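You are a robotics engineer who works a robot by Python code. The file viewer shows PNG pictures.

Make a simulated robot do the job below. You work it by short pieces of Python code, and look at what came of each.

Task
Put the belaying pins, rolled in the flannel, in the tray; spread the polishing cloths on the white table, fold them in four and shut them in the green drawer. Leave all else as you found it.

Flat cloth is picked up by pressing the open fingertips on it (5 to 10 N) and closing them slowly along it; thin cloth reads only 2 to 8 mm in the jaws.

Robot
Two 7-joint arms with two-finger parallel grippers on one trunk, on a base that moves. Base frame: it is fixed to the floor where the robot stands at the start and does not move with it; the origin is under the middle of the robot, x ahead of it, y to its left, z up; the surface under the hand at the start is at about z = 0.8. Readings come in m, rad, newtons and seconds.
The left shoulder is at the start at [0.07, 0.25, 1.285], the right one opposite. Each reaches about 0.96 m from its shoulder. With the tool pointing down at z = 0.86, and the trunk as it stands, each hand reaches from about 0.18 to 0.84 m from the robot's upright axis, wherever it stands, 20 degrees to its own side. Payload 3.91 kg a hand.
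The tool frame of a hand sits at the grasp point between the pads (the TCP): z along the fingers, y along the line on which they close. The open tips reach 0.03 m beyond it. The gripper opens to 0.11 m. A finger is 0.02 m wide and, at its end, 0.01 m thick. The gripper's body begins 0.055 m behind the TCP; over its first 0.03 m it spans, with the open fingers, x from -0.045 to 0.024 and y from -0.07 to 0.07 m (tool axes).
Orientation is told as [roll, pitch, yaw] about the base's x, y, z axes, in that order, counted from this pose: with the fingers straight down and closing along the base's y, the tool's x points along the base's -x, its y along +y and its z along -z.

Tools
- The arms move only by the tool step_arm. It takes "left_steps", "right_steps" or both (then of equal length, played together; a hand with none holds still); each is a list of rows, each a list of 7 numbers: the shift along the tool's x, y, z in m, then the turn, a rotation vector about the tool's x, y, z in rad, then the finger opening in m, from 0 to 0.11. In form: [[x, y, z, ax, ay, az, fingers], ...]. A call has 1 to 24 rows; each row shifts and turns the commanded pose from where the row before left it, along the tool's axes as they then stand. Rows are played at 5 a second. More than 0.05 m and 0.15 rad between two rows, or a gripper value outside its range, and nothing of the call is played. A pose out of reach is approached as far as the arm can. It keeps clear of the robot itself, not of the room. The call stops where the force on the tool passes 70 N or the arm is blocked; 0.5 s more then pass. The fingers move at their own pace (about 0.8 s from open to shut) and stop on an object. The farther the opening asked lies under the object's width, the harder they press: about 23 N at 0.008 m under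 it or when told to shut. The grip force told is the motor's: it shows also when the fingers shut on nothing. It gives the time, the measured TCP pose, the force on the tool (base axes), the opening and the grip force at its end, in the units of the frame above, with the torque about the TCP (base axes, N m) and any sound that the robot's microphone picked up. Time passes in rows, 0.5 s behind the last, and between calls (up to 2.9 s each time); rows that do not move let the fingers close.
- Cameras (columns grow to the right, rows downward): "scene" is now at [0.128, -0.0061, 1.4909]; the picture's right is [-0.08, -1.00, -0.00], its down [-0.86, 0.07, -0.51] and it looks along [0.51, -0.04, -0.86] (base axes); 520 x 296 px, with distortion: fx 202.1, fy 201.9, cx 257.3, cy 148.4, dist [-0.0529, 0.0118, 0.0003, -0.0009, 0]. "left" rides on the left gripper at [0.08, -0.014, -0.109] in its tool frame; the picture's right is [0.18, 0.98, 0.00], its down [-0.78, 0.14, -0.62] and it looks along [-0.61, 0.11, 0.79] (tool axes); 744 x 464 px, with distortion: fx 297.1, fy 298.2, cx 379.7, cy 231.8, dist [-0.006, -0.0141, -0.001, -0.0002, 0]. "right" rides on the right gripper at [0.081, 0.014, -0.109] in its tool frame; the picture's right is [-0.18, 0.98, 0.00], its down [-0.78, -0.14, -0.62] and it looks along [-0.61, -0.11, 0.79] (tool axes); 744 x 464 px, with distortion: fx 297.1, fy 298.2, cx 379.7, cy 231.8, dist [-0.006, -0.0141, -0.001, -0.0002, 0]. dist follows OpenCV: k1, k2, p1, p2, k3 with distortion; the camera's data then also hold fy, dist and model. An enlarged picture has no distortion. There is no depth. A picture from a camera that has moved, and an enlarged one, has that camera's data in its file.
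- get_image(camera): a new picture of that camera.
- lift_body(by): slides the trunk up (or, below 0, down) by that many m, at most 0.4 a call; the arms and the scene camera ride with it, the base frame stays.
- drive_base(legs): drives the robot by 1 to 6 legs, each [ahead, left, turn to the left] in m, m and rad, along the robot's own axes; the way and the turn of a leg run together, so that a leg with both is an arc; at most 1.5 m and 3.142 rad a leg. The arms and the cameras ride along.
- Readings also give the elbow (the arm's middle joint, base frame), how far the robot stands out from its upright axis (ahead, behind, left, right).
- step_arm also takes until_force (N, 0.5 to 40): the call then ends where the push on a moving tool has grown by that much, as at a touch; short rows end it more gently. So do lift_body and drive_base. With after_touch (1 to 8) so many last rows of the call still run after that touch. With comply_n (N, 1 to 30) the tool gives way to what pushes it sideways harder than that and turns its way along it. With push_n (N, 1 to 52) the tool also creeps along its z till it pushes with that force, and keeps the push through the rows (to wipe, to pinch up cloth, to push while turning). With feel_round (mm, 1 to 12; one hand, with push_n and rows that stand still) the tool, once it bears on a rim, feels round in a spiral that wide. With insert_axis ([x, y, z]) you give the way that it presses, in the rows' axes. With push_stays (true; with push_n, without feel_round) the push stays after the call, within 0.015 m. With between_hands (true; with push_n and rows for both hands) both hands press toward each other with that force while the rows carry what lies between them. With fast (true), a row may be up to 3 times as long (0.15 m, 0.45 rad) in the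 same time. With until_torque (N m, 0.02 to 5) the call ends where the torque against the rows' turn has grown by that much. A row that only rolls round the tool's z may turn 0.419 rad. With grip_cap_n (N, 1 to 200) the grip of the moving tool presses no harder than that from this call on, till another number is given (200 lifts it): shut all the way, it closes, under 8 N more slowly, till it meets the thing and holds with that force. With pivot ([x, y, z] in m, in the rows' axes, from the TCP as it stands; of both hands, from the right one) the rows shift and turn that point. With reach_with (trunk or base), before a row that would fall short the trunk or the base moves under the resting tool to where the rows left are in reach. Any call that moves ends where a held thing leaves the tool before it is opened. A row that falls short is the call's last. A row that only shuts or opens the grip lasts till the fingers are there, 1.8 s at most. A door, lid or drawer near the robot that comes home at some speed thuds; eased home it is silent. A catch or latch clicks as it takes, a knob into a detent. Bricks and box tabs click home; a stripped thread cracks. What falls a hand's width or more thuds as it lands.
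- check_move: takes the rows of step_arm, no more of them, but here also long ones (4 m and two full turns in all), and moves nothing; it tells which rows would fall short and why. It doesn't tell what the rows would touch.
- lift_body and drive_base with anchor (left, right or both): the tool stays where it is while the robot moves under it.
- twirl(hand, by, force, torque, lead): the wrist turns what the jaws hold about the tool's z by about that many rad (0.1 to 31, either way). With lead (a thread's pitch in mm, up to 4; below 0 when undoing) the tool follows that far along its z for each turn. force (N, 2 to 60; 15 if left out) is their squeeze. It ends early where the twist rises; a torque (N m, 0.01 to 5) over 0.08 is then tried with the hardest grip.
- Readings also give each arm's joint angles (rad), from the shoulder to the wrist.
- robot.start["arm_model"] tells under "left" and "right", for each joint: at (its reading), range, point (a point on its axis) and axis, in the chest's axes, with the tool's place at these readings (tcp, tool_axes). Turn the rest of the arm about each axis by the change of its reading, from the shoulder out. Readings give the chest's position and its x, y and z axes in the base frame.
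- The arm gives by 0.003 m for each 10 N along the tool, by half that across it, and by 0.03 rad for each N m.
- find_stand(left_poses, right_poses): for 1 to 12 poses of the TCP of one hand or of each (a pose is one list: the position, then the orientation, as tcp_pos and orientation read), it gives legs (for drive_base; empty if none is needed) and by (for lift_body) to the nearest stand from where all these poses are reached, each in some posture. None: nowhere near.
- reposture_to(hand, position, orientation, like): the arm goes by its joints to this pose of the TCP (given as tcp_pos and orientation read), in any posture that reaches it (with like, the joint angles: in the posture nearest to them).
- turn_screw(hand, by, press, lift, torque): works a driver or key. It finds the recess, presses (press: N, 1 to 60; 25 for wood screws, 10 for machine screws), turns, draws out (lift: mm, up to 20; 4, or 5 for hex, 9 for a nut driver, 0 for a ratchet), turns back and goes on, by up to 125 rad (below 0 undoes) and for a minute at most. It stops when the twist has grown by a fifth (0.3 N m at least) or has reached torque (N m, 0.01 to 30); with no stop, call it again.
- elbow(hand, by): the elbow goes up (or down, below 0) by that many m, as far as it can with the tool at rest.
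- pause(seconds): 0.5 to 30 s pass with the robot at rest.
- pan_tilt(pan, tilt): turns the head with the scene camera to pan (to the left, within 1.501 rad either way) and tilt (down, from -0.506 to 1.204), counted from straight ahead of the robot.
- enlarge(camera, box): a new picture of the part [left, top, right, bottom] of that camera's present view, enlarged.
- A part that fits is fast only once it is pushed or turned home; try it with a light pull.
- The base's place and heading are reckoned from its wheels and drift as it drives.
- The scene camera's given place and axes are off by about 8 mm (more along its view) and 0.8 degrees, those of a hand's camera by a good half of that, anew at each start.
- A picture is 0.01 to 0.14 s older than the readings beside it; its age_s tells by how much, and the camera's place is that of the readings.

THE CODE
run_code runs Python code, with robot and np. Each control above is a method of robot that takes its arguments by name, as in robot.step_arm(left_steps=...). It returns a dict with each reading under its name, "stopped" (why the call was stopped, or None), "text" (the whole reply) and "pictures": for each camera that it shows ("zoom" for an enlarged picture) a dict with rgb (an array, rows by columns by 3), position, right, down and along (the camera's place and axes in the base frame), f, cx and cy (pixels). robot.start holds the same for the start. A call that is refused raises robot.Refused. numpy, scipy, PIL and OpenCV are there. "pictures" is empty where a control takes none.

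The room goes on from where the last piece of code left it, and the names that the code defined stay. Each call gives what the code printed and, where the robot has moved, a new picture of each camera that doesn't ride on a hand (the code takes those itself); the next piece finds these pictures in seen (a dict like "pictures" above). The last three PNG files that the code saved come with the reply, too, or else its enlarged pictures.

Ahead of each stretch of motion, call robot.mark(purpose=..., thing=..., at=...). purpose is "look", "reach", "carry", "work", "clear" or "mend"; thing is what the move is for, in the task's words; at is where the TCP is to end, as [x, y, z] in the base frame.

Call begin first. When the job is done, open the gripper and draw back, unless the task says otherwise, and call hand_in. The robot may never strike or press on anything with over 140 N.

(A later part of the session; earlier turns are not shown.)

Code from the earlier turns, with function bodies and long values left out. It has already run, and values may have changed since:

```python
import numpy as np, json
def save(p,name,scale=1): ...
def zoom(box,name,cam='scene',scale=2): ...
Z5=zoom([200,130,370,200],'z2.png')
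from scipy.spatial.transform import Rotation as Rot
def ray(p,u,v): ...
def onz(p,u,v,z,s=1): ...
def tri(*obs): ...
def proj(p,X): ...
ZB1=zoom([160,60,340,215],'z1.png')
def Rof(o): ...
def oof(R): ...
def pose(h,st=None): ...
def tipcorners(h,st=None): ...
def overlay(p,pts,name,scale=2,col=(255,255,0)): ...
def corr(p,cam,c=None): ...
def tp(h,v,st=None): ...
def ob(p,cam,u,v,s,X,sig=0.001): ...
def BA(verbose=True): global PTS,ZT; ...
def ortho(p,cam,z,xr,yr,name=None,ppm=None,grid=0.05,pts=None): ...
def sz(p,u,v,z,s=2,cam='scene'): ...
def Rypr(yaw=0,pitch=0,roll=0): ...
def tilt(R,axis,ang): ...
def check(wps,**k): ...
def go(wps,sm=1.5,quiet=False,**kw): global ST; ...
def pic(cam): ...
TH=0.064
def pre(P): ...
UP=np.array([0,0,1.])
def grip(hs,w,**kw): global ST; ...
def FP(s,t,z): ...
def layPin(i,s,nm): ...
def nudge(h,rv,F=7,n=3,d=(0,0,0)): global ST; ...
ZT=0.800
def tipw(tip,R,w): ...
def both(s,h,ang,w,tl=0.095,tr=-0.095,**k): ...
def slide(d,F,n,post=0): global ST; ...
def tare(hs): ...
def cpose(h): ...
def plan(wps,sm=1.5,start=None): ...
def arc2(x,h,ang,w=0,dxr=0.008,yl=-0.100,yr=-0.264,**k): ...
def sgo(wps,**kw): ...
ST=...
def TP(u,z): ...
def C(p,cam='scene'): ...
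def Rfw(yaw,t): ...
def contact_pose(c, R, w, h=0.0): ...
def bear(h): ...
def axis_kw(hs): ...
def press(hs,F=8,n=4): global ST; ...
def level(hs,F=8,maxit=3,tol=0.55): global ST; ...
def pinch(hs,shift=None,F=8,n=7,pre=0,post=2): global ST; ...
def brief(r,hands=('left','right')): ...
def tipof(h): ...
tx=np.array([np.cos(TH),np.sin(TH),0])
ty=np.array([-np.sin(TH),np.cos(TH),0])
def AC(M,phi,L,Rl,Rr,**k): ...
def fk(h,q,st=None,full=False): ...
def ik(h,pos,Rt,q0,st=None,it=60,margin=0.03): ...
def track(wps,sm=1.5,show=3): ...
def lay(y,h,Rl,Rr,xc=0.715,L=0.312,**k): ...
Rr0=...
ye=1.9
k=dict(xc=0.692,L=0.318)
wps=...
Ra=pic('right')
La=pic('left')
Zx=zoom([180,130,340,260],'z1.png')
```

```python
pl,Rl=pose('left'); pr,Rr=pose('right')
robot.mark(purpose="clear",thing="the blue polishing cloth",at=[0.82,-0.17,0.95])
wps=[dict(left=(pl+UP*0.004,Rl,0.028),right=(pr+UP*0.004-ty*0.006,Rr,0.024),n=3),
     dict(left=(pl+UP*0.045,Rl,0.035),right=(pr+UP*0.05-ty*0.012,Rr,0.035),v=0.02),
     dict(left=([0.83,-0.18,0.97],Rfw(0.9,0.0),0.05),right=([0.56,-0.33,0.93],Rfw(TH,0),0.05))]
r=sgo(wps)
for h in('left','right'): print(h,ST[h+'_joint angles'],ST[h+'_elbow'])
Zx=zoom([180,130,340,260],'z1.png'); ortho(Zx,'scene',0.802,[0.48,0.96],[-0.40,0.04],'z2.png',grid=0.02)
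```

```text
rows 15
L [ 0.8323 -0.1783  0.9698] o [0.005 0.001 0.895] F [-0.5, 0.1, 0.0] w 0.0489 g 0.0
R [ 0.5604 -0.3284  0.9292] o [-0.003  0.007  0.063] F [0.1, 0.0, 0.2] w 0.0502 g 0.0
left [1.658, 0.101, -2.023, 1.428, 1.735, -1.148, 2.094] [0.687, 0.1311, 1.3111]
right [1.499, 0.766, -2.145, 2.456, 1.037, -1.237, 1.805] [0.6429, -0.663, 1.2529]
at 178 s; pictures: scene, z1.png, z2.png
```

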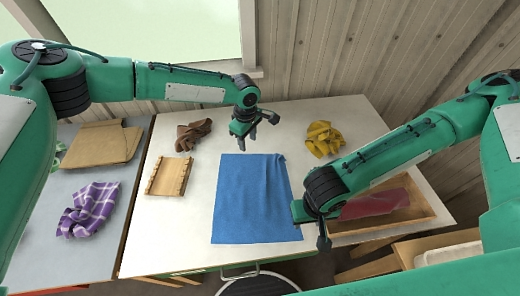

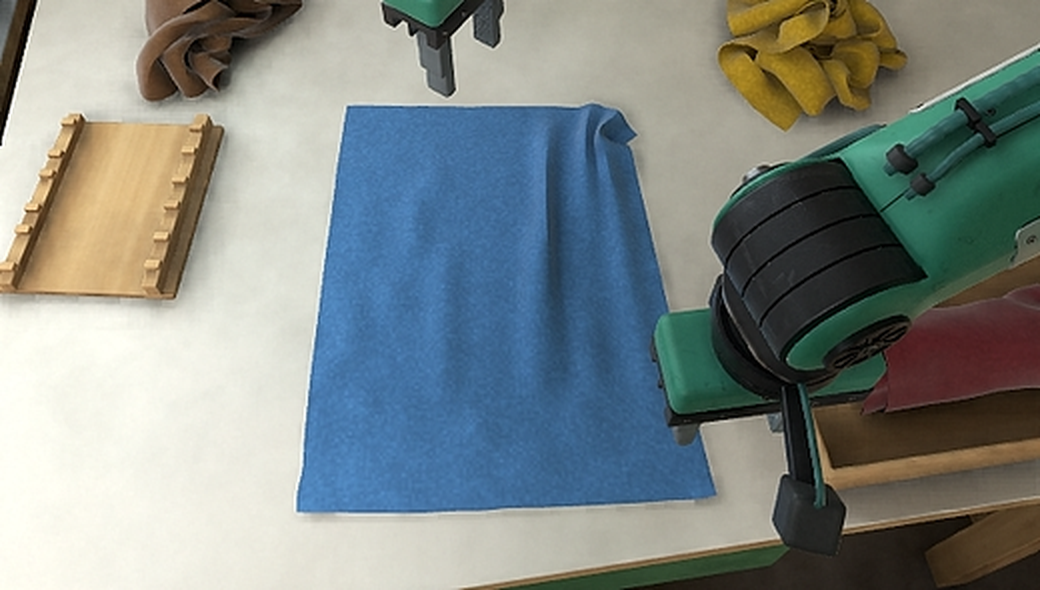

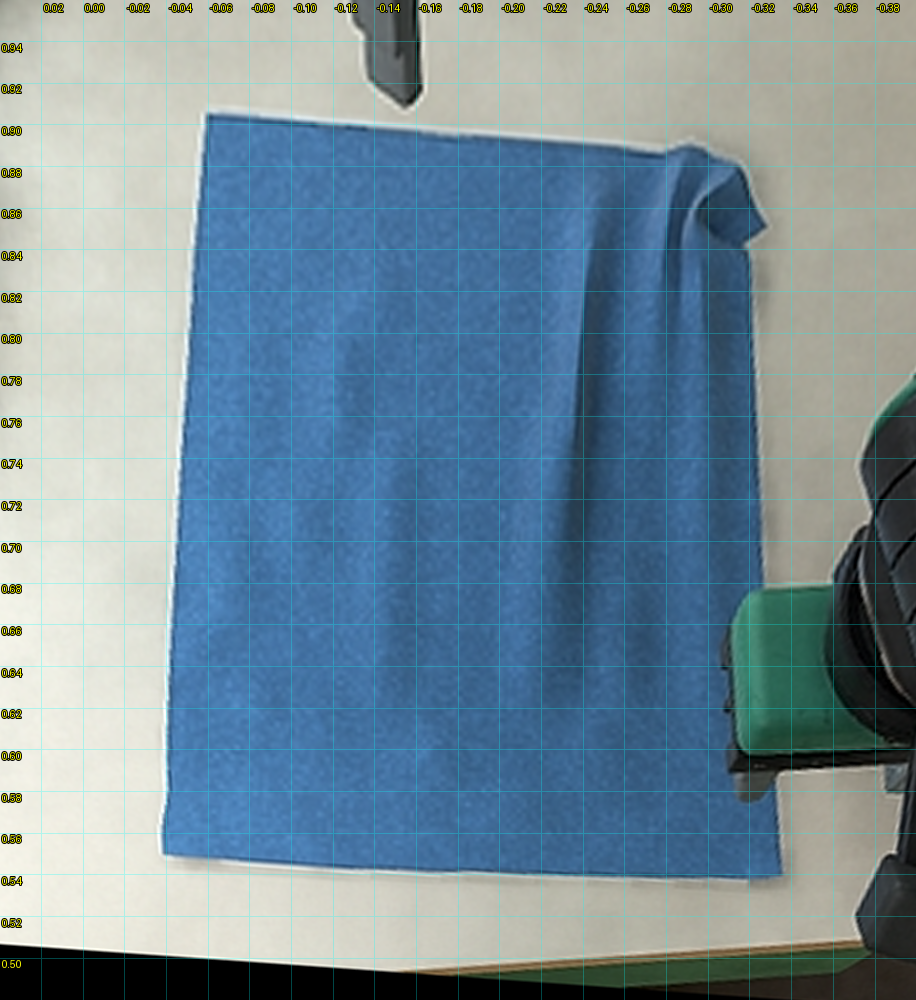

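```python
Zy=zoom([262,146,302,172],'z1.png'); ortho(Zy,'scene',0.806,[0.80,0.92],[-0.38,-0.24],'z2.png',grid=0.01)
La=pic('left'); save(La,'l.png',1)
```

```text
at 178 s; pictures: z1.png, z2.png, l.png
```

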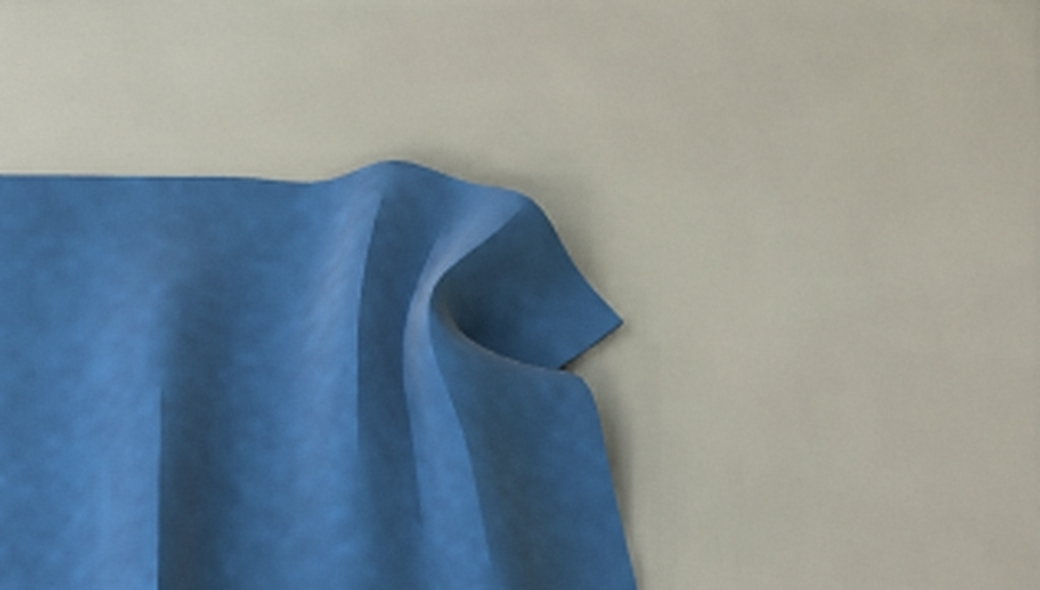

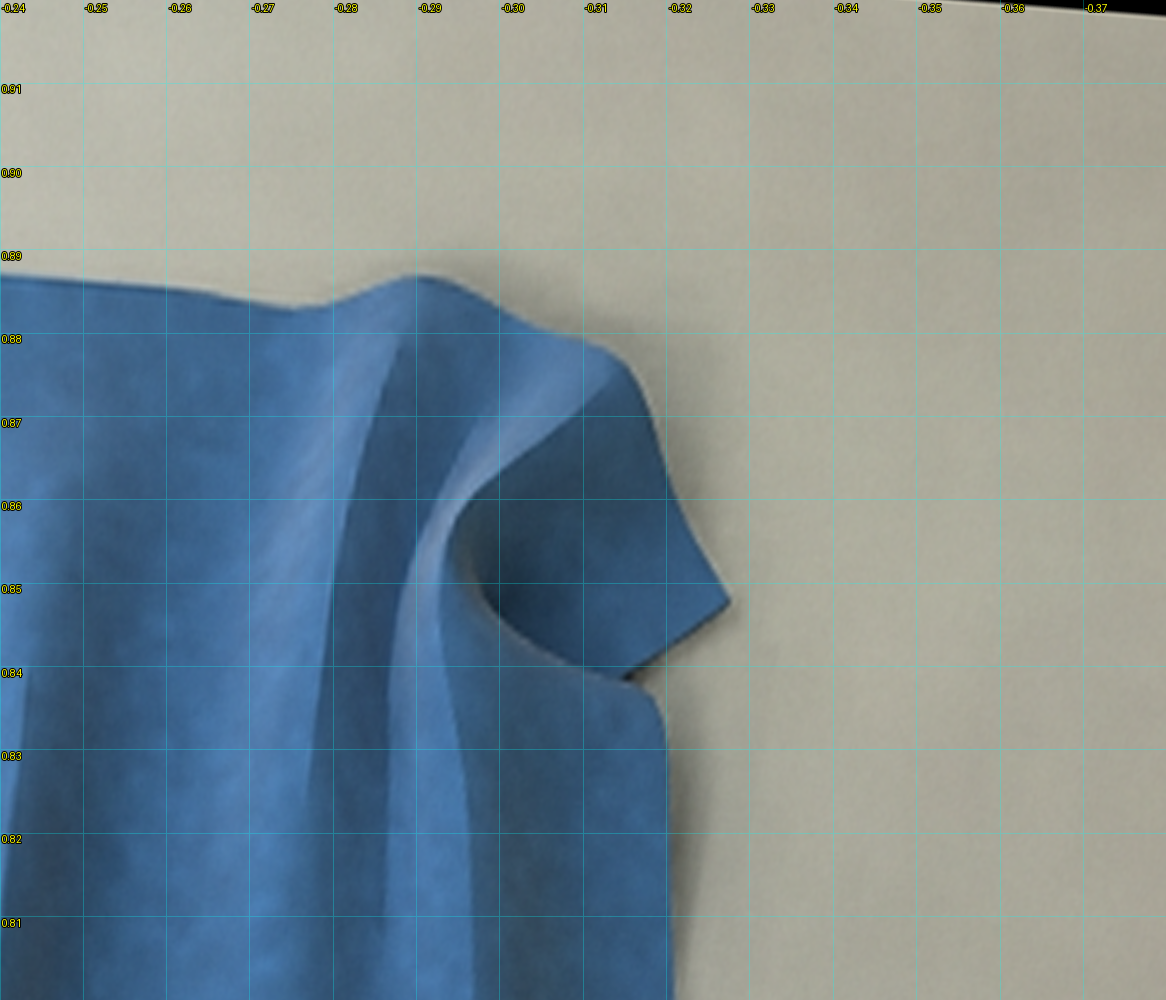

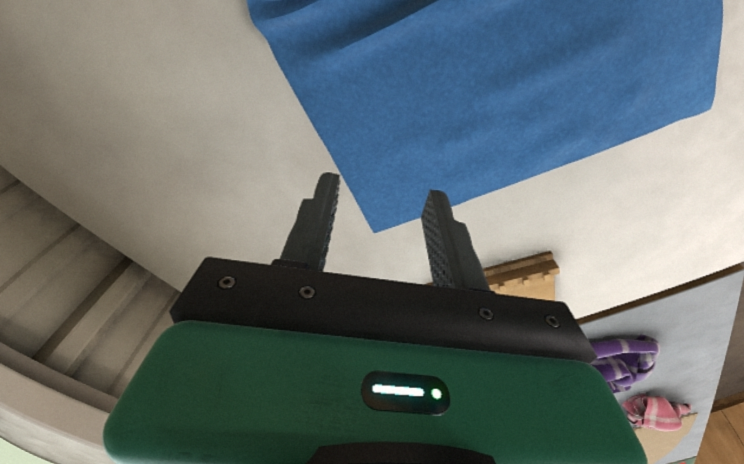

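```python
Rs=Rfw(-0.15,0.0); cS=np.array([0.853,-0.322,0.812])
robot.mark(purpose="work",thing="the blue polishing cloth",at=[0.889,-0.351,0.833])
wps=[dict(left=([0.72,-0.09,0.98],Rfw(0.45,0),0.05),right=([0.72,-0.35,0.92],Rfw(0,0),0.02)),
     dict(left=([0.62,-0.10,0.97],Rfw(0.0,0),0.05),right=tipw(cS+UP*0.035,Rs,0.0)),
     dict(left=([0.615,-0.10,0.97],Rfw(0.0,0),0.05),right=tipw(cS-UP*0.005,Rs,0.0),v=0.016)]
r=sgo(wps)
if r:
    press('right',4,4)
    _,R=pose('right'); n=8; rows=[]
    for i in range(n):
        d=R.T@np.array([0.036,-0.030,0])/n; a=-0.8/n
        rows.append([float(d[0]),float(d[1]),0,0,0,a,0]); R=R@Rot.from_rotvec([0,0,a]).as_matrix()
    ST=robot.step_arm(right_steps=rows,push_n=4); brief(ST,['right'])
Ra=pic('right'); save(Ra,'r.png',1)
Zx=zoom([180,130,340,260],'z1.png')
```

```text
rows 11
L [ 0.615  -0.0997  0.9708] o [-0.002  0.007  0.003] F [-0.2, -0.1, 0.5] w 0.0489 g 0.0
R [ 0.8529 -0.3219  0.8379] o [ 0.    -0.005 -0.147] F [-0.1, -0.2, -0.1] w 0.0 g 18.0
R [ 0.8533 -0.3221  0.8326] o [ 0.    -0.005 -0.147] F [-0.1, 0.1, 2.3] w 0.0 g 18.1
R [ 0.8891 -0.3521  0.8328] o [ 0.    -0.009  0.649] F [-0.9, 0.7, 2.8] w 0.0 g 18.3
at 184 s; pictures: scene, r.png, z1.png
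```

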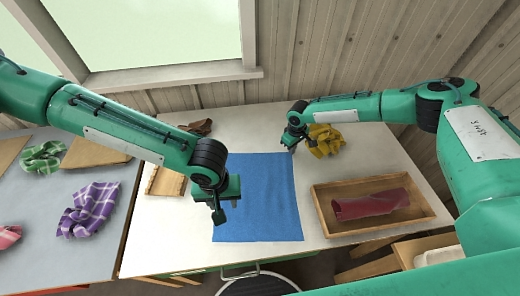

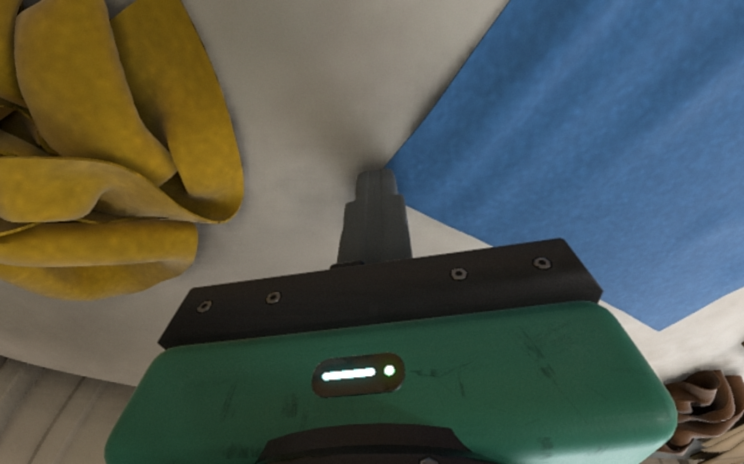

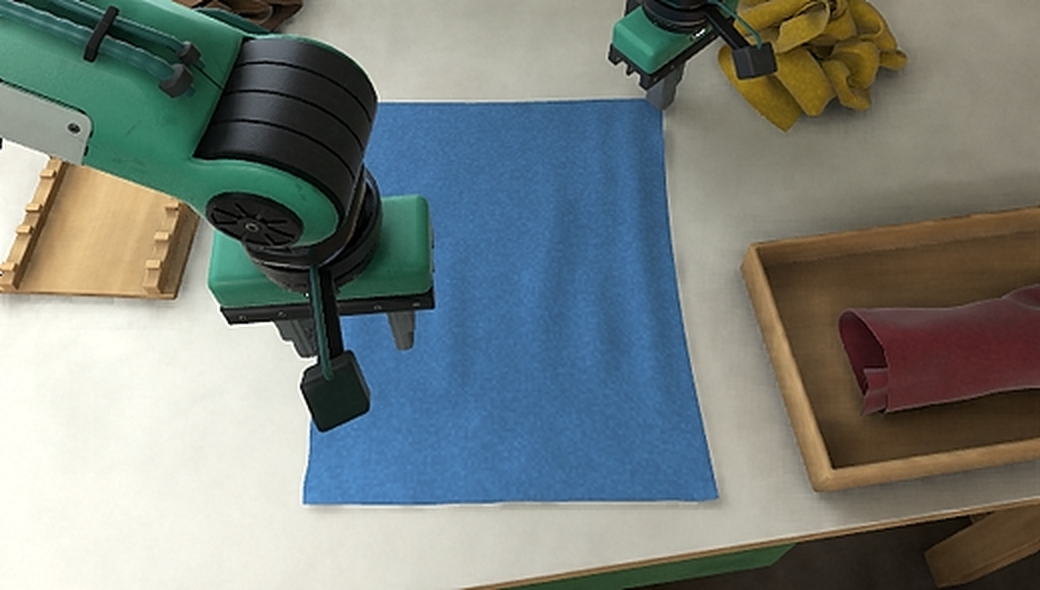

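```python
p,R=pose('right')
robot.mark(purpose="reach",thing="the blue polishing cloth's middle line",at=[0.835,-0.205,0.90])
r=sgo([dict(right=(p+UP*0.03,R,0.01),v=0.02),dict(right=([0.835,-0.215,0.92],Rfw(-0.05,0),0.05))])
Zx=zoom([180,130,340,260],'z1.png'); ortho(Zx,'scene',0.802,[0.50,0.96],[-0.40,0.02],'z2.png',grid=0.02)
Ra=pic('right'); ortho(Ra,'right',0.802,[0.70,0.96],[-0.40,0.0],'r.png',grid=0.02)
La=pic('left'); ortho(La,'left',0.802,[0.50,0.80],[-0.40,0.0],'l.png',grid=0.02)
```

```text
rows 9
R [ 0.8354 -0.2149  0.9197] o [-0.007  0.003 -0.047] F [0.1, -0.2, 0.2] w 0.0506 g 0.1
at 186 s; pictures: scene, z2.png, r.png, l.png
```

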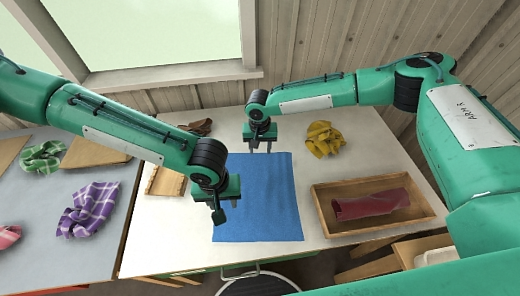

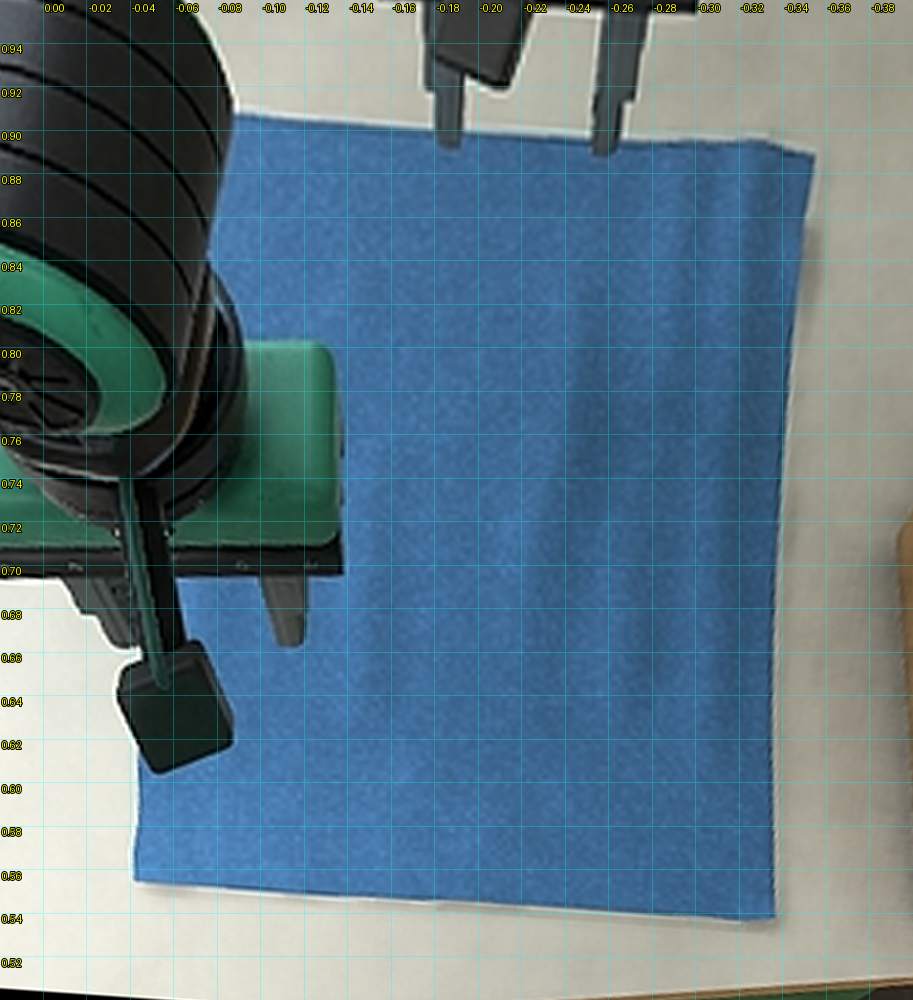

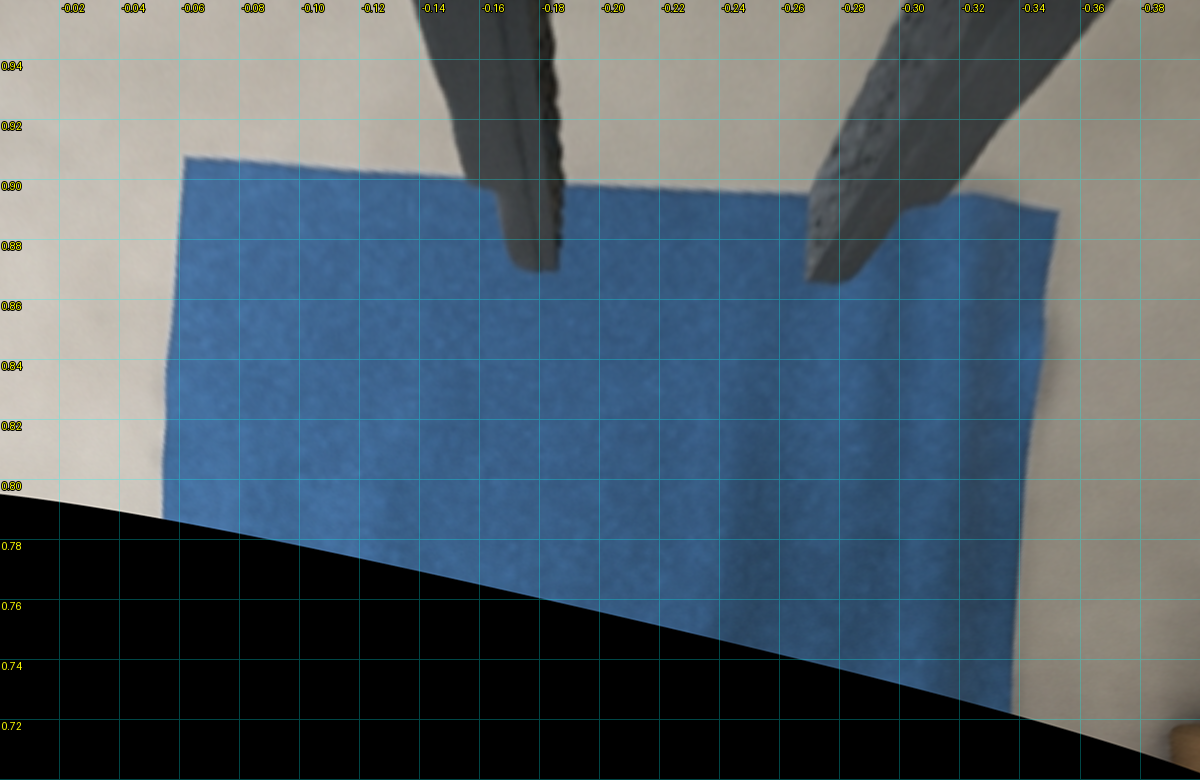

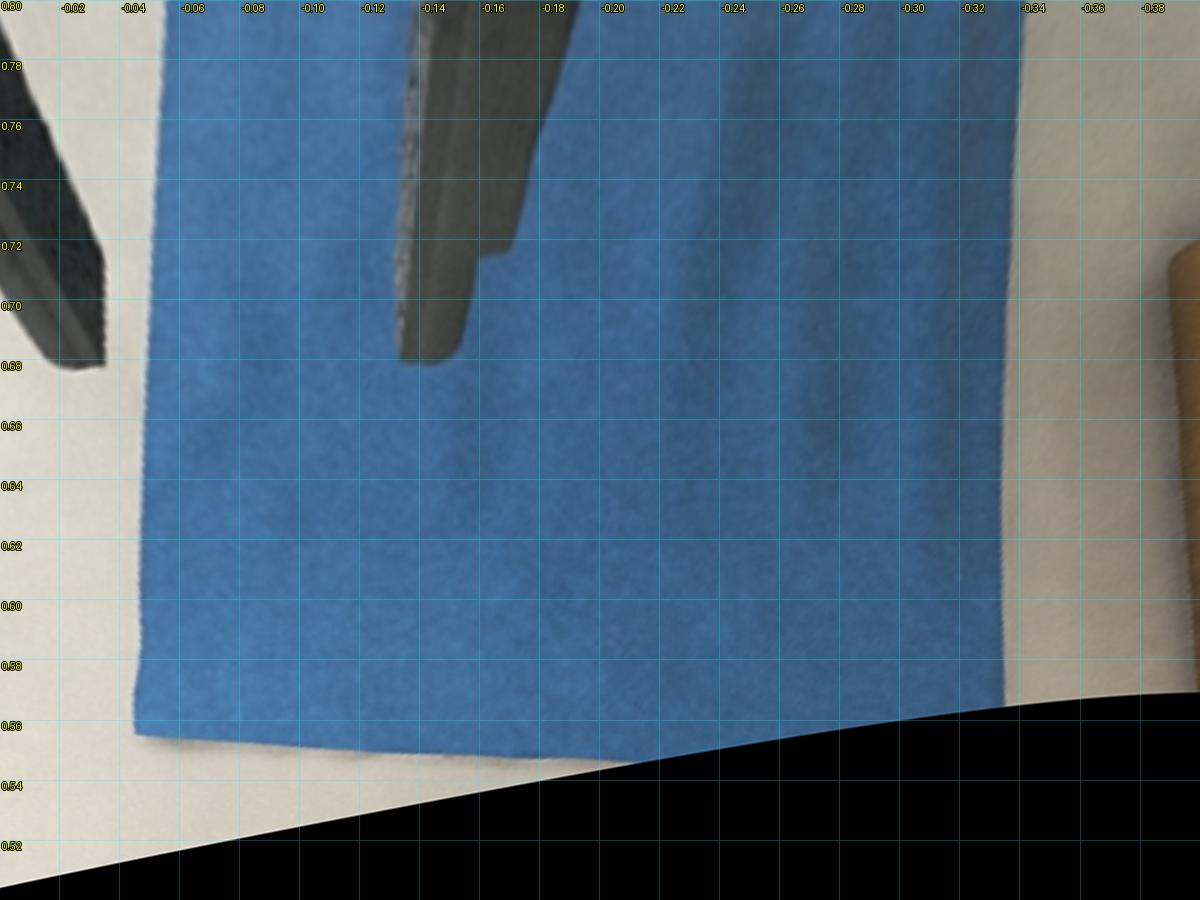

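```python
Rm=Rfw(-0.05,0); mu=np.array([np.cos(-0.05),np.sin(-0.05),0]); mv=np.array([-mu[1],mu[0],0])
PN=np.array([0.603,-0.191,0.806]); PF=np.array([0.843,-0.2035,0.808])
robot.mark(purpose="reach",thing="the blue polishing cloth's middle line",at=(PN+UP*0.026).tolist())
r=sgo([dict(left=tipw(PN+UP*0.05,Rm,0.05),right=tipw(PF+UP*0.05,Rm,0.05)),dict(left=tipw(PN,Rm,0.05),right=tipw(PF,Rm,0.05),v=0.02)])
if r:
    tare(['left','right']); press(['left','right'],8,4); ok=level(['left','right']); print(ok)
    if ok:
        robot.mark(purpose="work",thing="the blue polishing cloth",at=(PN+UP*0.026).tolist())
        pinch(['left','right'],n=7); print(ST['clock'])
Ra=pic('right'); save(Ra,'r.png',1); La=pic('left'); save(La,'l.png',1)
Zx=zoom([180,130,340,260],'z1.png')
```

```text
rows 7
L [ 0.6028 -0.1911  0.8356] o [ 0.005 -0.002 -0.054] F [-0.2, -0.2, 0.3] w 0.0489 g 0.0
R [ 0.8423 -0.2029  0.8375] o [ 0.004 -0.002 -0.047] F [0.1, -0.1, 0.3] w 0.0506 g 0.0
L [ 0.603  -0.1911  0.8306] o [ 0.002 -0.004 -0.056] F [0.1, 0.2, 10.5] w 0.0487 g 0.1
R [ 0.8428 -0.2026  0.8327] o [ 0.005 -0.003 -0.052] F [-1.1, -0.9, 9.2] w 0.0508 g 0.1
left bear -0.31 [ 0.3  0.4 10.2]
right bear -0.18 [-1.2 -0.8  8.9]
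True
L [ 0.603  -0.1913  0.8306] o [ 0.    -0.002 -0.049] F [-0.1, -0.4, 7.6] w 0.004 g 3.2
R [ 0.8429 -0.2024  0.8328] o [ 0.    -0.004 -0.051] F [0.6, -0.4, 7.7] w 0.004 g 2.8
197.9
at 198 s; pictures: scene, r.png, l.png, z1.png
```

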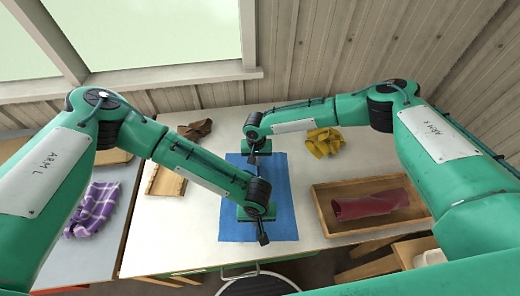

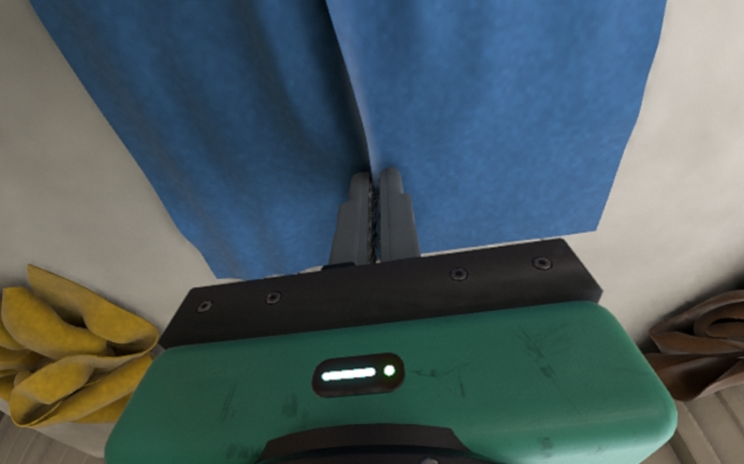

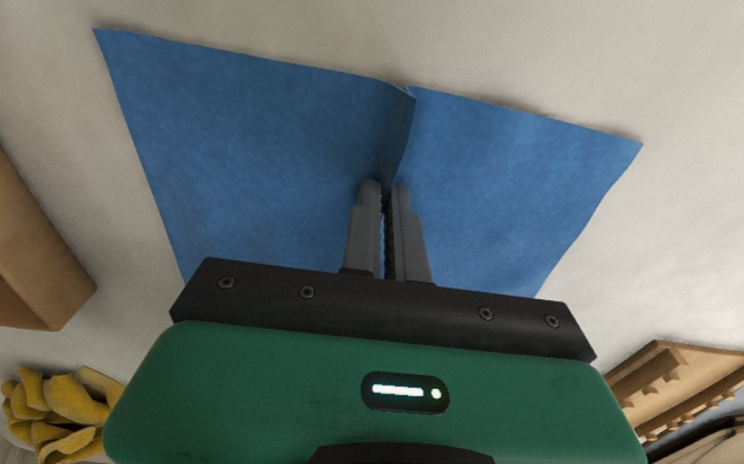

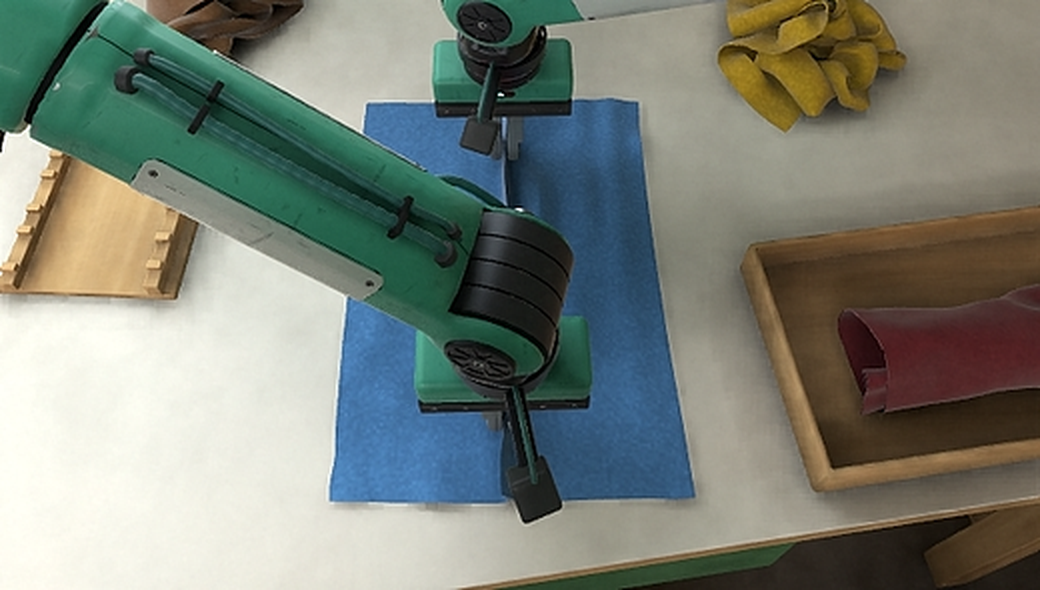

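```python
def fold1(dy,h,ang,w=0.,sp=0.003,**k):
    R=tilt(Rm,mu,ang)
    return dict(left=tipw([*(PN+mv*dy-mu*sp/2)[:2],ZT+h],R,w),right=tipw([*(PF+mv*dy+mu*sp/2)[:2],ZT+h+0.002],R,w),**k)
robot.mark(purpose="work",thing="the blue polishing cloth",at=fold1(0,0.15,0)['left'][0].tolist())
r=sgo([fold1(0,0.003,0,sp=0,n=4),fold1(0,0.08,0,v=0.025),fold1(0.02,0.145,0,v=0.025)])
Ra=pic('right'); save(Ra,'r.png',1); La=pic('left'); save(La,'l.png',1)
Zx=zoom([180,120,340,260],'z1.png')
for sg in (1,-1):
    wps=[fold1(0.02+sg*0.015,0.112,0,v=0.02),fold1(0.02+sg*0.08,0.052,-sg*0.35,v=0.022),fold1(0.02+sg*0.135,0.012,-sg*0.7,v=0.02)]
    check(wps)
```

```text
rows 12
L [ 0.6024 -0.1711  0.9751] o [ 0.002  0.    -0.049] F [0.2, -0.2, 0.3] w 0.0021 g 23.0
R [ 0.8458 -0.1846  0.9761] o [ 0.     0.009 -0.051] F [-0.7, 0.0, 0.0] w 0.0021 g 23.2
rows 12
right hand would fall short: row 10, 11, 12 (row 10: joint 2 at its end (1 is at the shoulder); short by 0.004 m and 0.017 rad; the last pose is in reach with the trunk moved by -0.2 m; with reach_with the robot looks for a place from which the rows are in reach)
rows 12
left hand would fall short: row 10, 11, 12 (row 10: the arm would meet the robot's body; short by 0.008 m and 0.035 rad; no clear posture reaches the last pose from here; it does with the base -0.071 m ahead and -0.071 to the left; it does with the tool turned by [-0.262, 0.017, 0.0] rad about the base axes; with reach_with the robot looks for a place from which the rows are in reach)
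at 202 s; pictures: scene, r.png, l.png, z1.png
```

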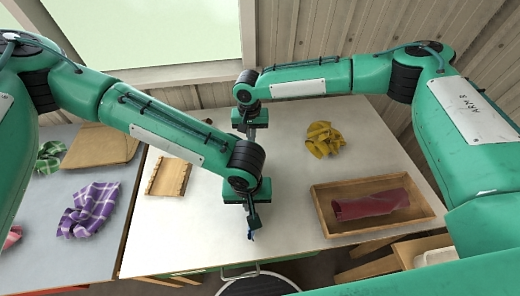

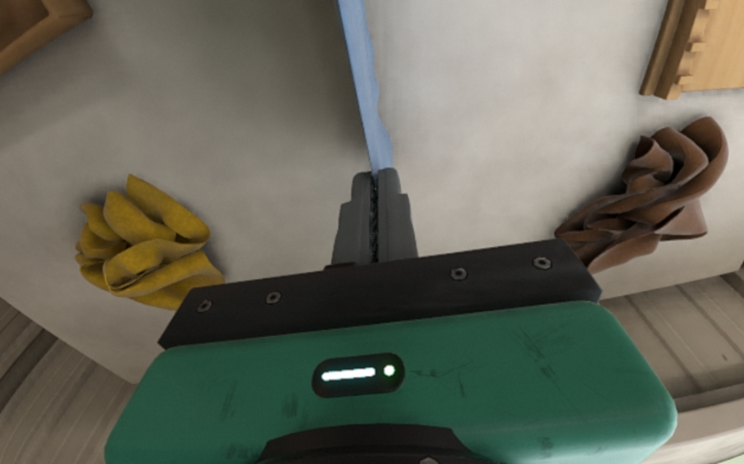

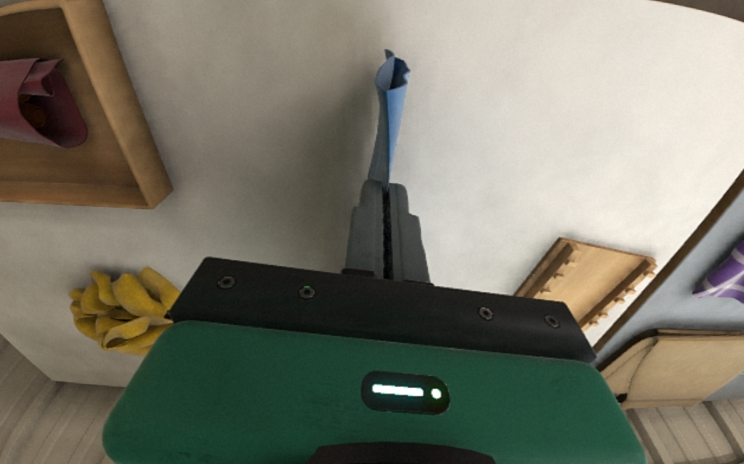

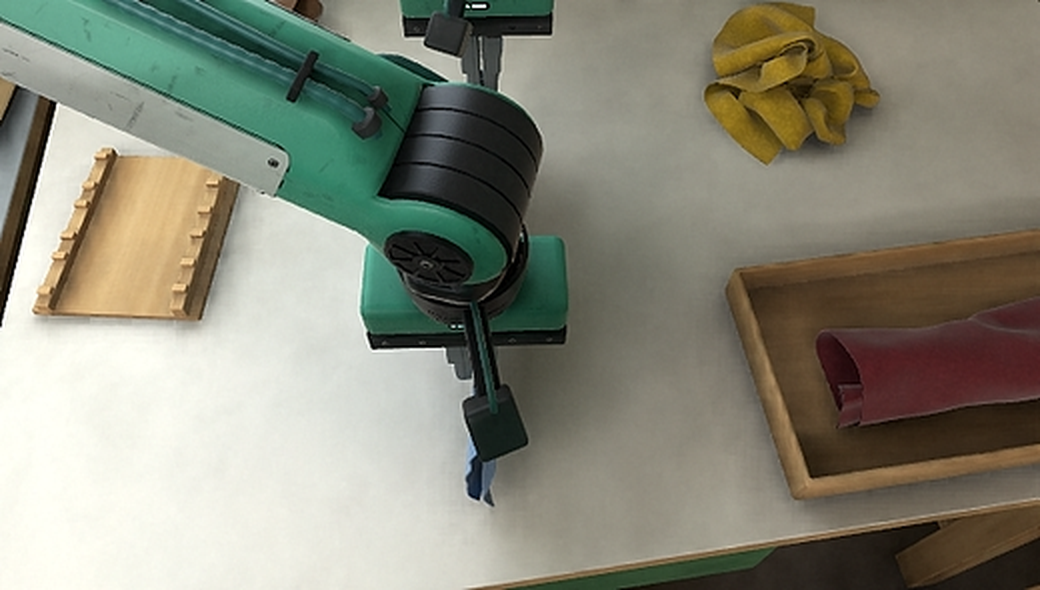

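```python
y0=-0.045
wps=[fold1(y0,0.135,0,v=0.025),fold1(y0+0.012,0.112,0,v=0.015),fold1(y0+0.078,0.052,-0.33,v=0.02),fold1(y0+0.132,0.012,-0.62,v=0.018)]
robot.mark(purpose="work",thing="the blue polishing cloth",at=wps[-1]['left'][0].tolist())
r=sgo(wps)
Ra=pic('right'); save(Ra,'r.png',1); La=pic('left'); save(La,'l.png',1)
Zx=zoom([180,130,340,260],'z1.png')
```

```text
rows 15
L [ 0.6072 -0.0868  0.8364] o [-0.618  0.    -0.054] F [0.9, -0.3, 0.3] w 0.0021 g 22.7
R [ 0.8505 -0.0983  0.8379] o [-0.618 -0.009 -0.051] F [-0.4, 0.2, 0.1] w 0.0021 g 22.7
at 206 s; pictures: scene, r.png, l.png, z1.png
```

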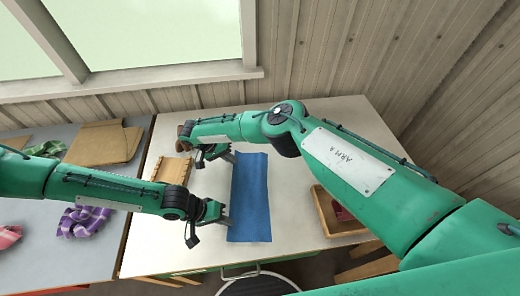

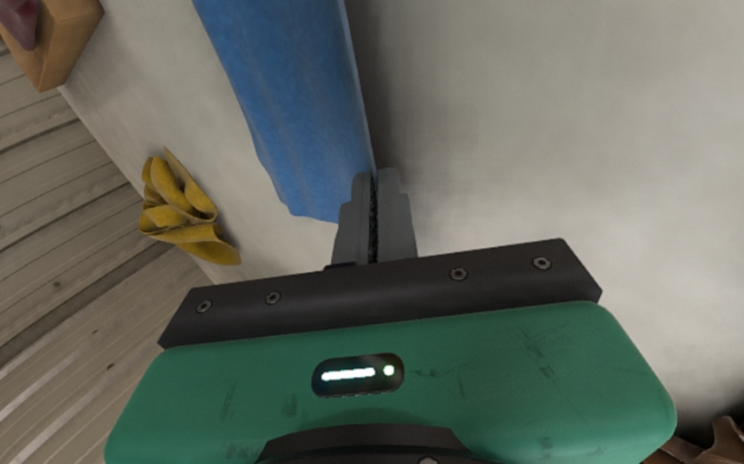

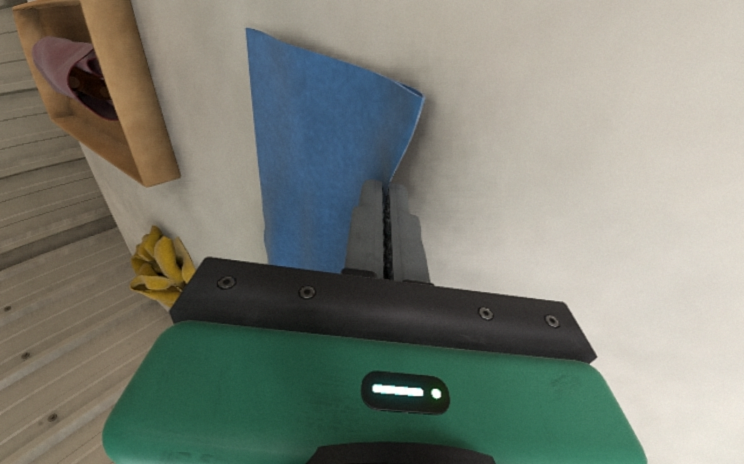

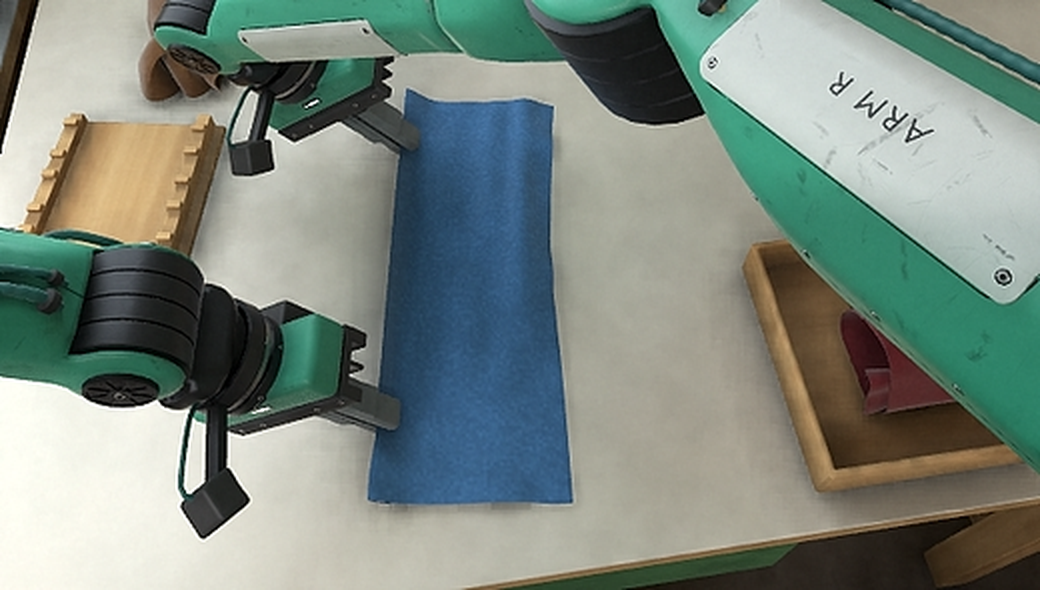

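```python
robot.mark(purpose="clear",thing="the blue polishing cloth",at=[0.72,-0.05,0.95])
w1=fold1(y0+0.134,0.016,-0.62,w=0.014,n=2.5); w2=fold1(y0+0.165,0.045,-0.55,w=0.025,v=0.015)
wps=[w1,w2,dict(left=([0.60,0.02,0.95],tilt(Rfw(-0.3,0),mu,-0.25),0.06),right=([0.80,-0.16,0.98],tilt(Rm,mu,-0.2),0.035)),
     dict(left=([0.66,0.04,0.96],Rfw(-0.8,0),0.07),right=([0.66,-0.36,0.99],Rfw(0.6,0),0.035))]
r=sgo(wps)
for h in('left','right'): print(h,ST[h+'_joint angles'],ST[h+'_elbow'])
Zx=zoom([180,130,340,260],'z1.png'); ortho(Zx,'scene',0.803,[0.52,0.94],[-0.30,-0.02],'z2.png',grid=0.02)
Zh=zoom([200,250,290,296],'z3.png')
```

```text
rows 16
L [0.6598 0.0391 0.9589] o [ 0.     0.001 -0.801] F [-0.2, -0.2, 0.4] w 0.0703 g 0.1
R [ 0.6608 -0.362   0.9909] o [0.002 0.004 0.602] F [-0.3, 0.0, 0.3] w 0.0336 g 0.0
left [1.763, 0.717, -2.218, 2.183, 1.377, -1.066, 0.597] [0.5801, 0.352, 1.3339]
right [1.665, 0.925, -2.023, 2.302, 1.356, -1.255, 0.869] [0.6029, -0.7091, 1.3021]
at 210 s; pictures: scene, z1.png, z2.png, z3.png
```

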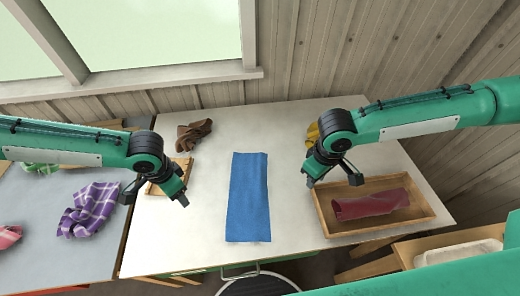

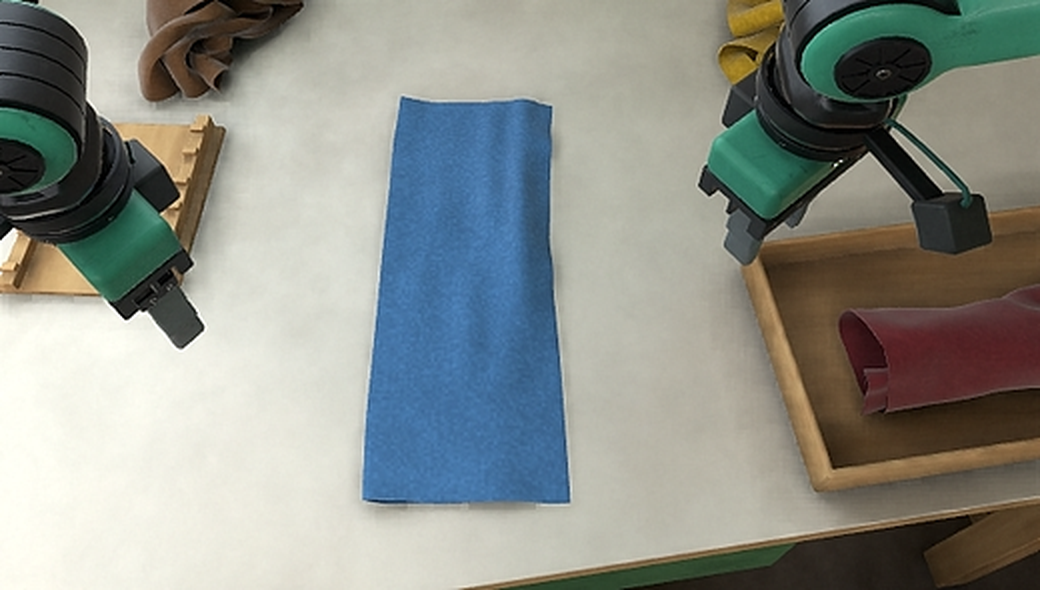

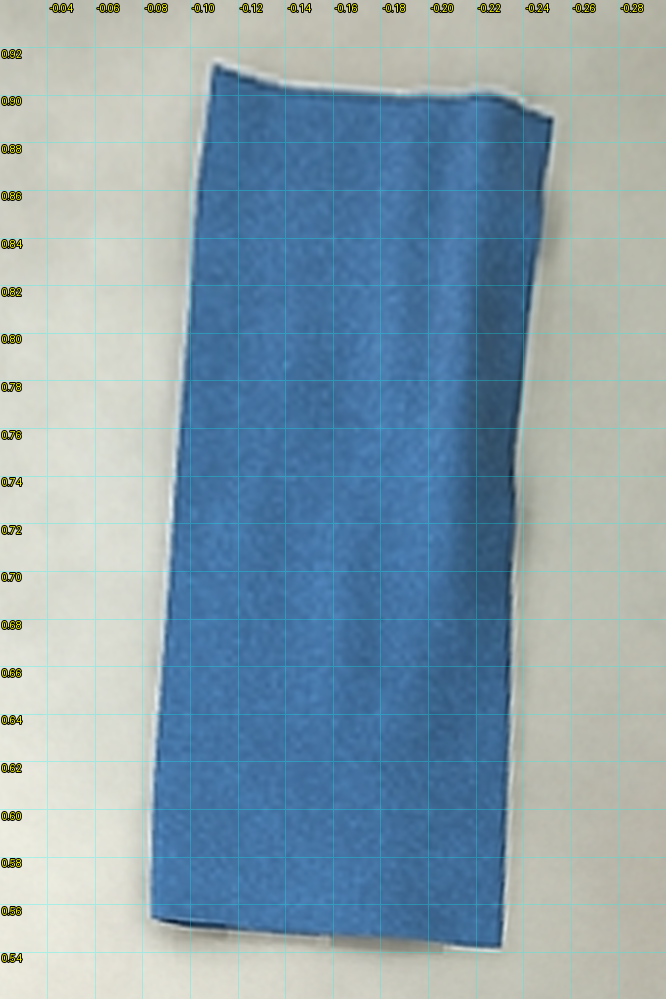

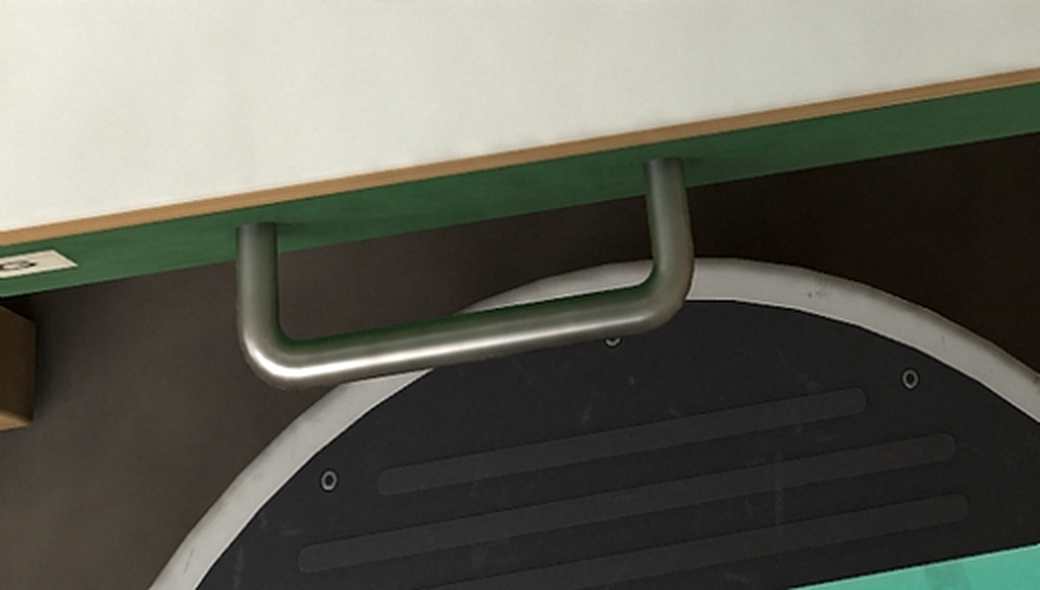

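```python
a,e1=tri((C(Zh),257,228,2),(C(Z5),401,307,2)); b,e2=tri((C(Zh),663,162,2),(C(Z5),574,286,2)); print(a,e1,b,e2)
c,e3=tri((C(Zh),275,358,2),(C(Z5),410,347,2)); d,e4=tri((C(Zh),668,297,2),(C(Z5),579,329,2)); print(c,e3,d,e4)
print(sz(Zh,470,335,0.72),sz(Zh,470,312,0.72),sz(Zh,470,358,0.72))
print('edge',sz(Zh,470,165,0.8),sz(Zh,10,228,0.8),sz(Zh,1030,70,0.8))
print('front',tri((C(Z5),850,283,2),(C(ZB1),832,486,2)),sz(Z5,850,283,0.68),sz(Z5,95,378,0.68))
```

```text
[ 0.4902 -0.0631  0.7193] [0.0001, 0.0001] [ 0.4988 -0.1831  0.7168] [0.0006, 0.0006]
[ 0.4589 -0.0679  0.7201] [0.002, 0.002] [ 0.4649 -0.1815  0.7192] [0.0004, 0.0004]
[ 0.4594 -0.1249  0.72  ] [ 0.4649 -0.125   0.72  ] [ 0.4539 -0.1248  0.72  ]
edge [ 0.49   -0.1315  0.8   ] [ 0.484  -0.0111  0.8   ] [ 0.502  -0.2833  0.8   ]
front (array([ 0.5921, -0.4855,  0.4852]), [0.0018, 0.0018]) [ 0.5034 -0.3907  0.68  ] [0.4703 0.1519 0.68  ]
at 210 s; pictures: none, as the robot has not moved
```

```python
robot.mark(purpose="reach",thing="the green drawer",at=[0.45,-0.125,0.735])
ST=robot.drive_base(legs=[[-0.12,0,0]]); print(ST['robot x, y, heading']); brief(ST)
ST=robot.pan_tilt(pan=-0.05,tilt=1.05)
Zx=zoom([160,80,360,230],'z1.png')
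HB=np.array([0.460,-0.125,0.7195]); RH=tilt(Rypr(np.pi/2+TH),ty,-0.66)
tH=HB+RH[:,2]*0.012
wps=[dict(right=tipw(tH-RH[:,2]*0.16+[0.03,-0.06,0.02],RH,0.032)),dict(right=tipw(tH-RH[:,2]*0.05,RH,0.032)),dict(right=tipw(tH,RH,0.032),v=0.02),dict(right=tipw(tH-tx*0.20,RH,0.032),v=0.05)]
check(wps); track(wps,show=4)
```

```text
[0.1222, -0.1854, 0.07]
L [0.5412 0.0316 0.9589] o [ 0.     0.002 -0.798] F [0.1, -0.1, 0.5] w 0.0703 g 0.0
R [ 0.5434 -0.3693  0.9909] o [0.002 0.004 0.602] F [0.2, -0.1, 0.2] w 0.0336 g 0.0
rows 20
every row is in reach
r 4 [ 1.55  0.6  -2.13  2.43  0.91 -1.39  1.07] 0.0
r 8 [ 1.36  0.09 -2.31  2.39  0.57 -1.74  1.16] 0.0
r 12 [ 1.2  -0.16 -2.44  2.    0.45 -1.65  1.04] 0.0
r 16 [ 1.09 -0.19 -2.51  1.82  0.4  -1.57  1.04] 0.0
r 20 [ 0.75 -0.24 -2.54  1.85  0.26 -1.9   1.06] 0.0001
at 213 s; pictures: scene, z1.png
```

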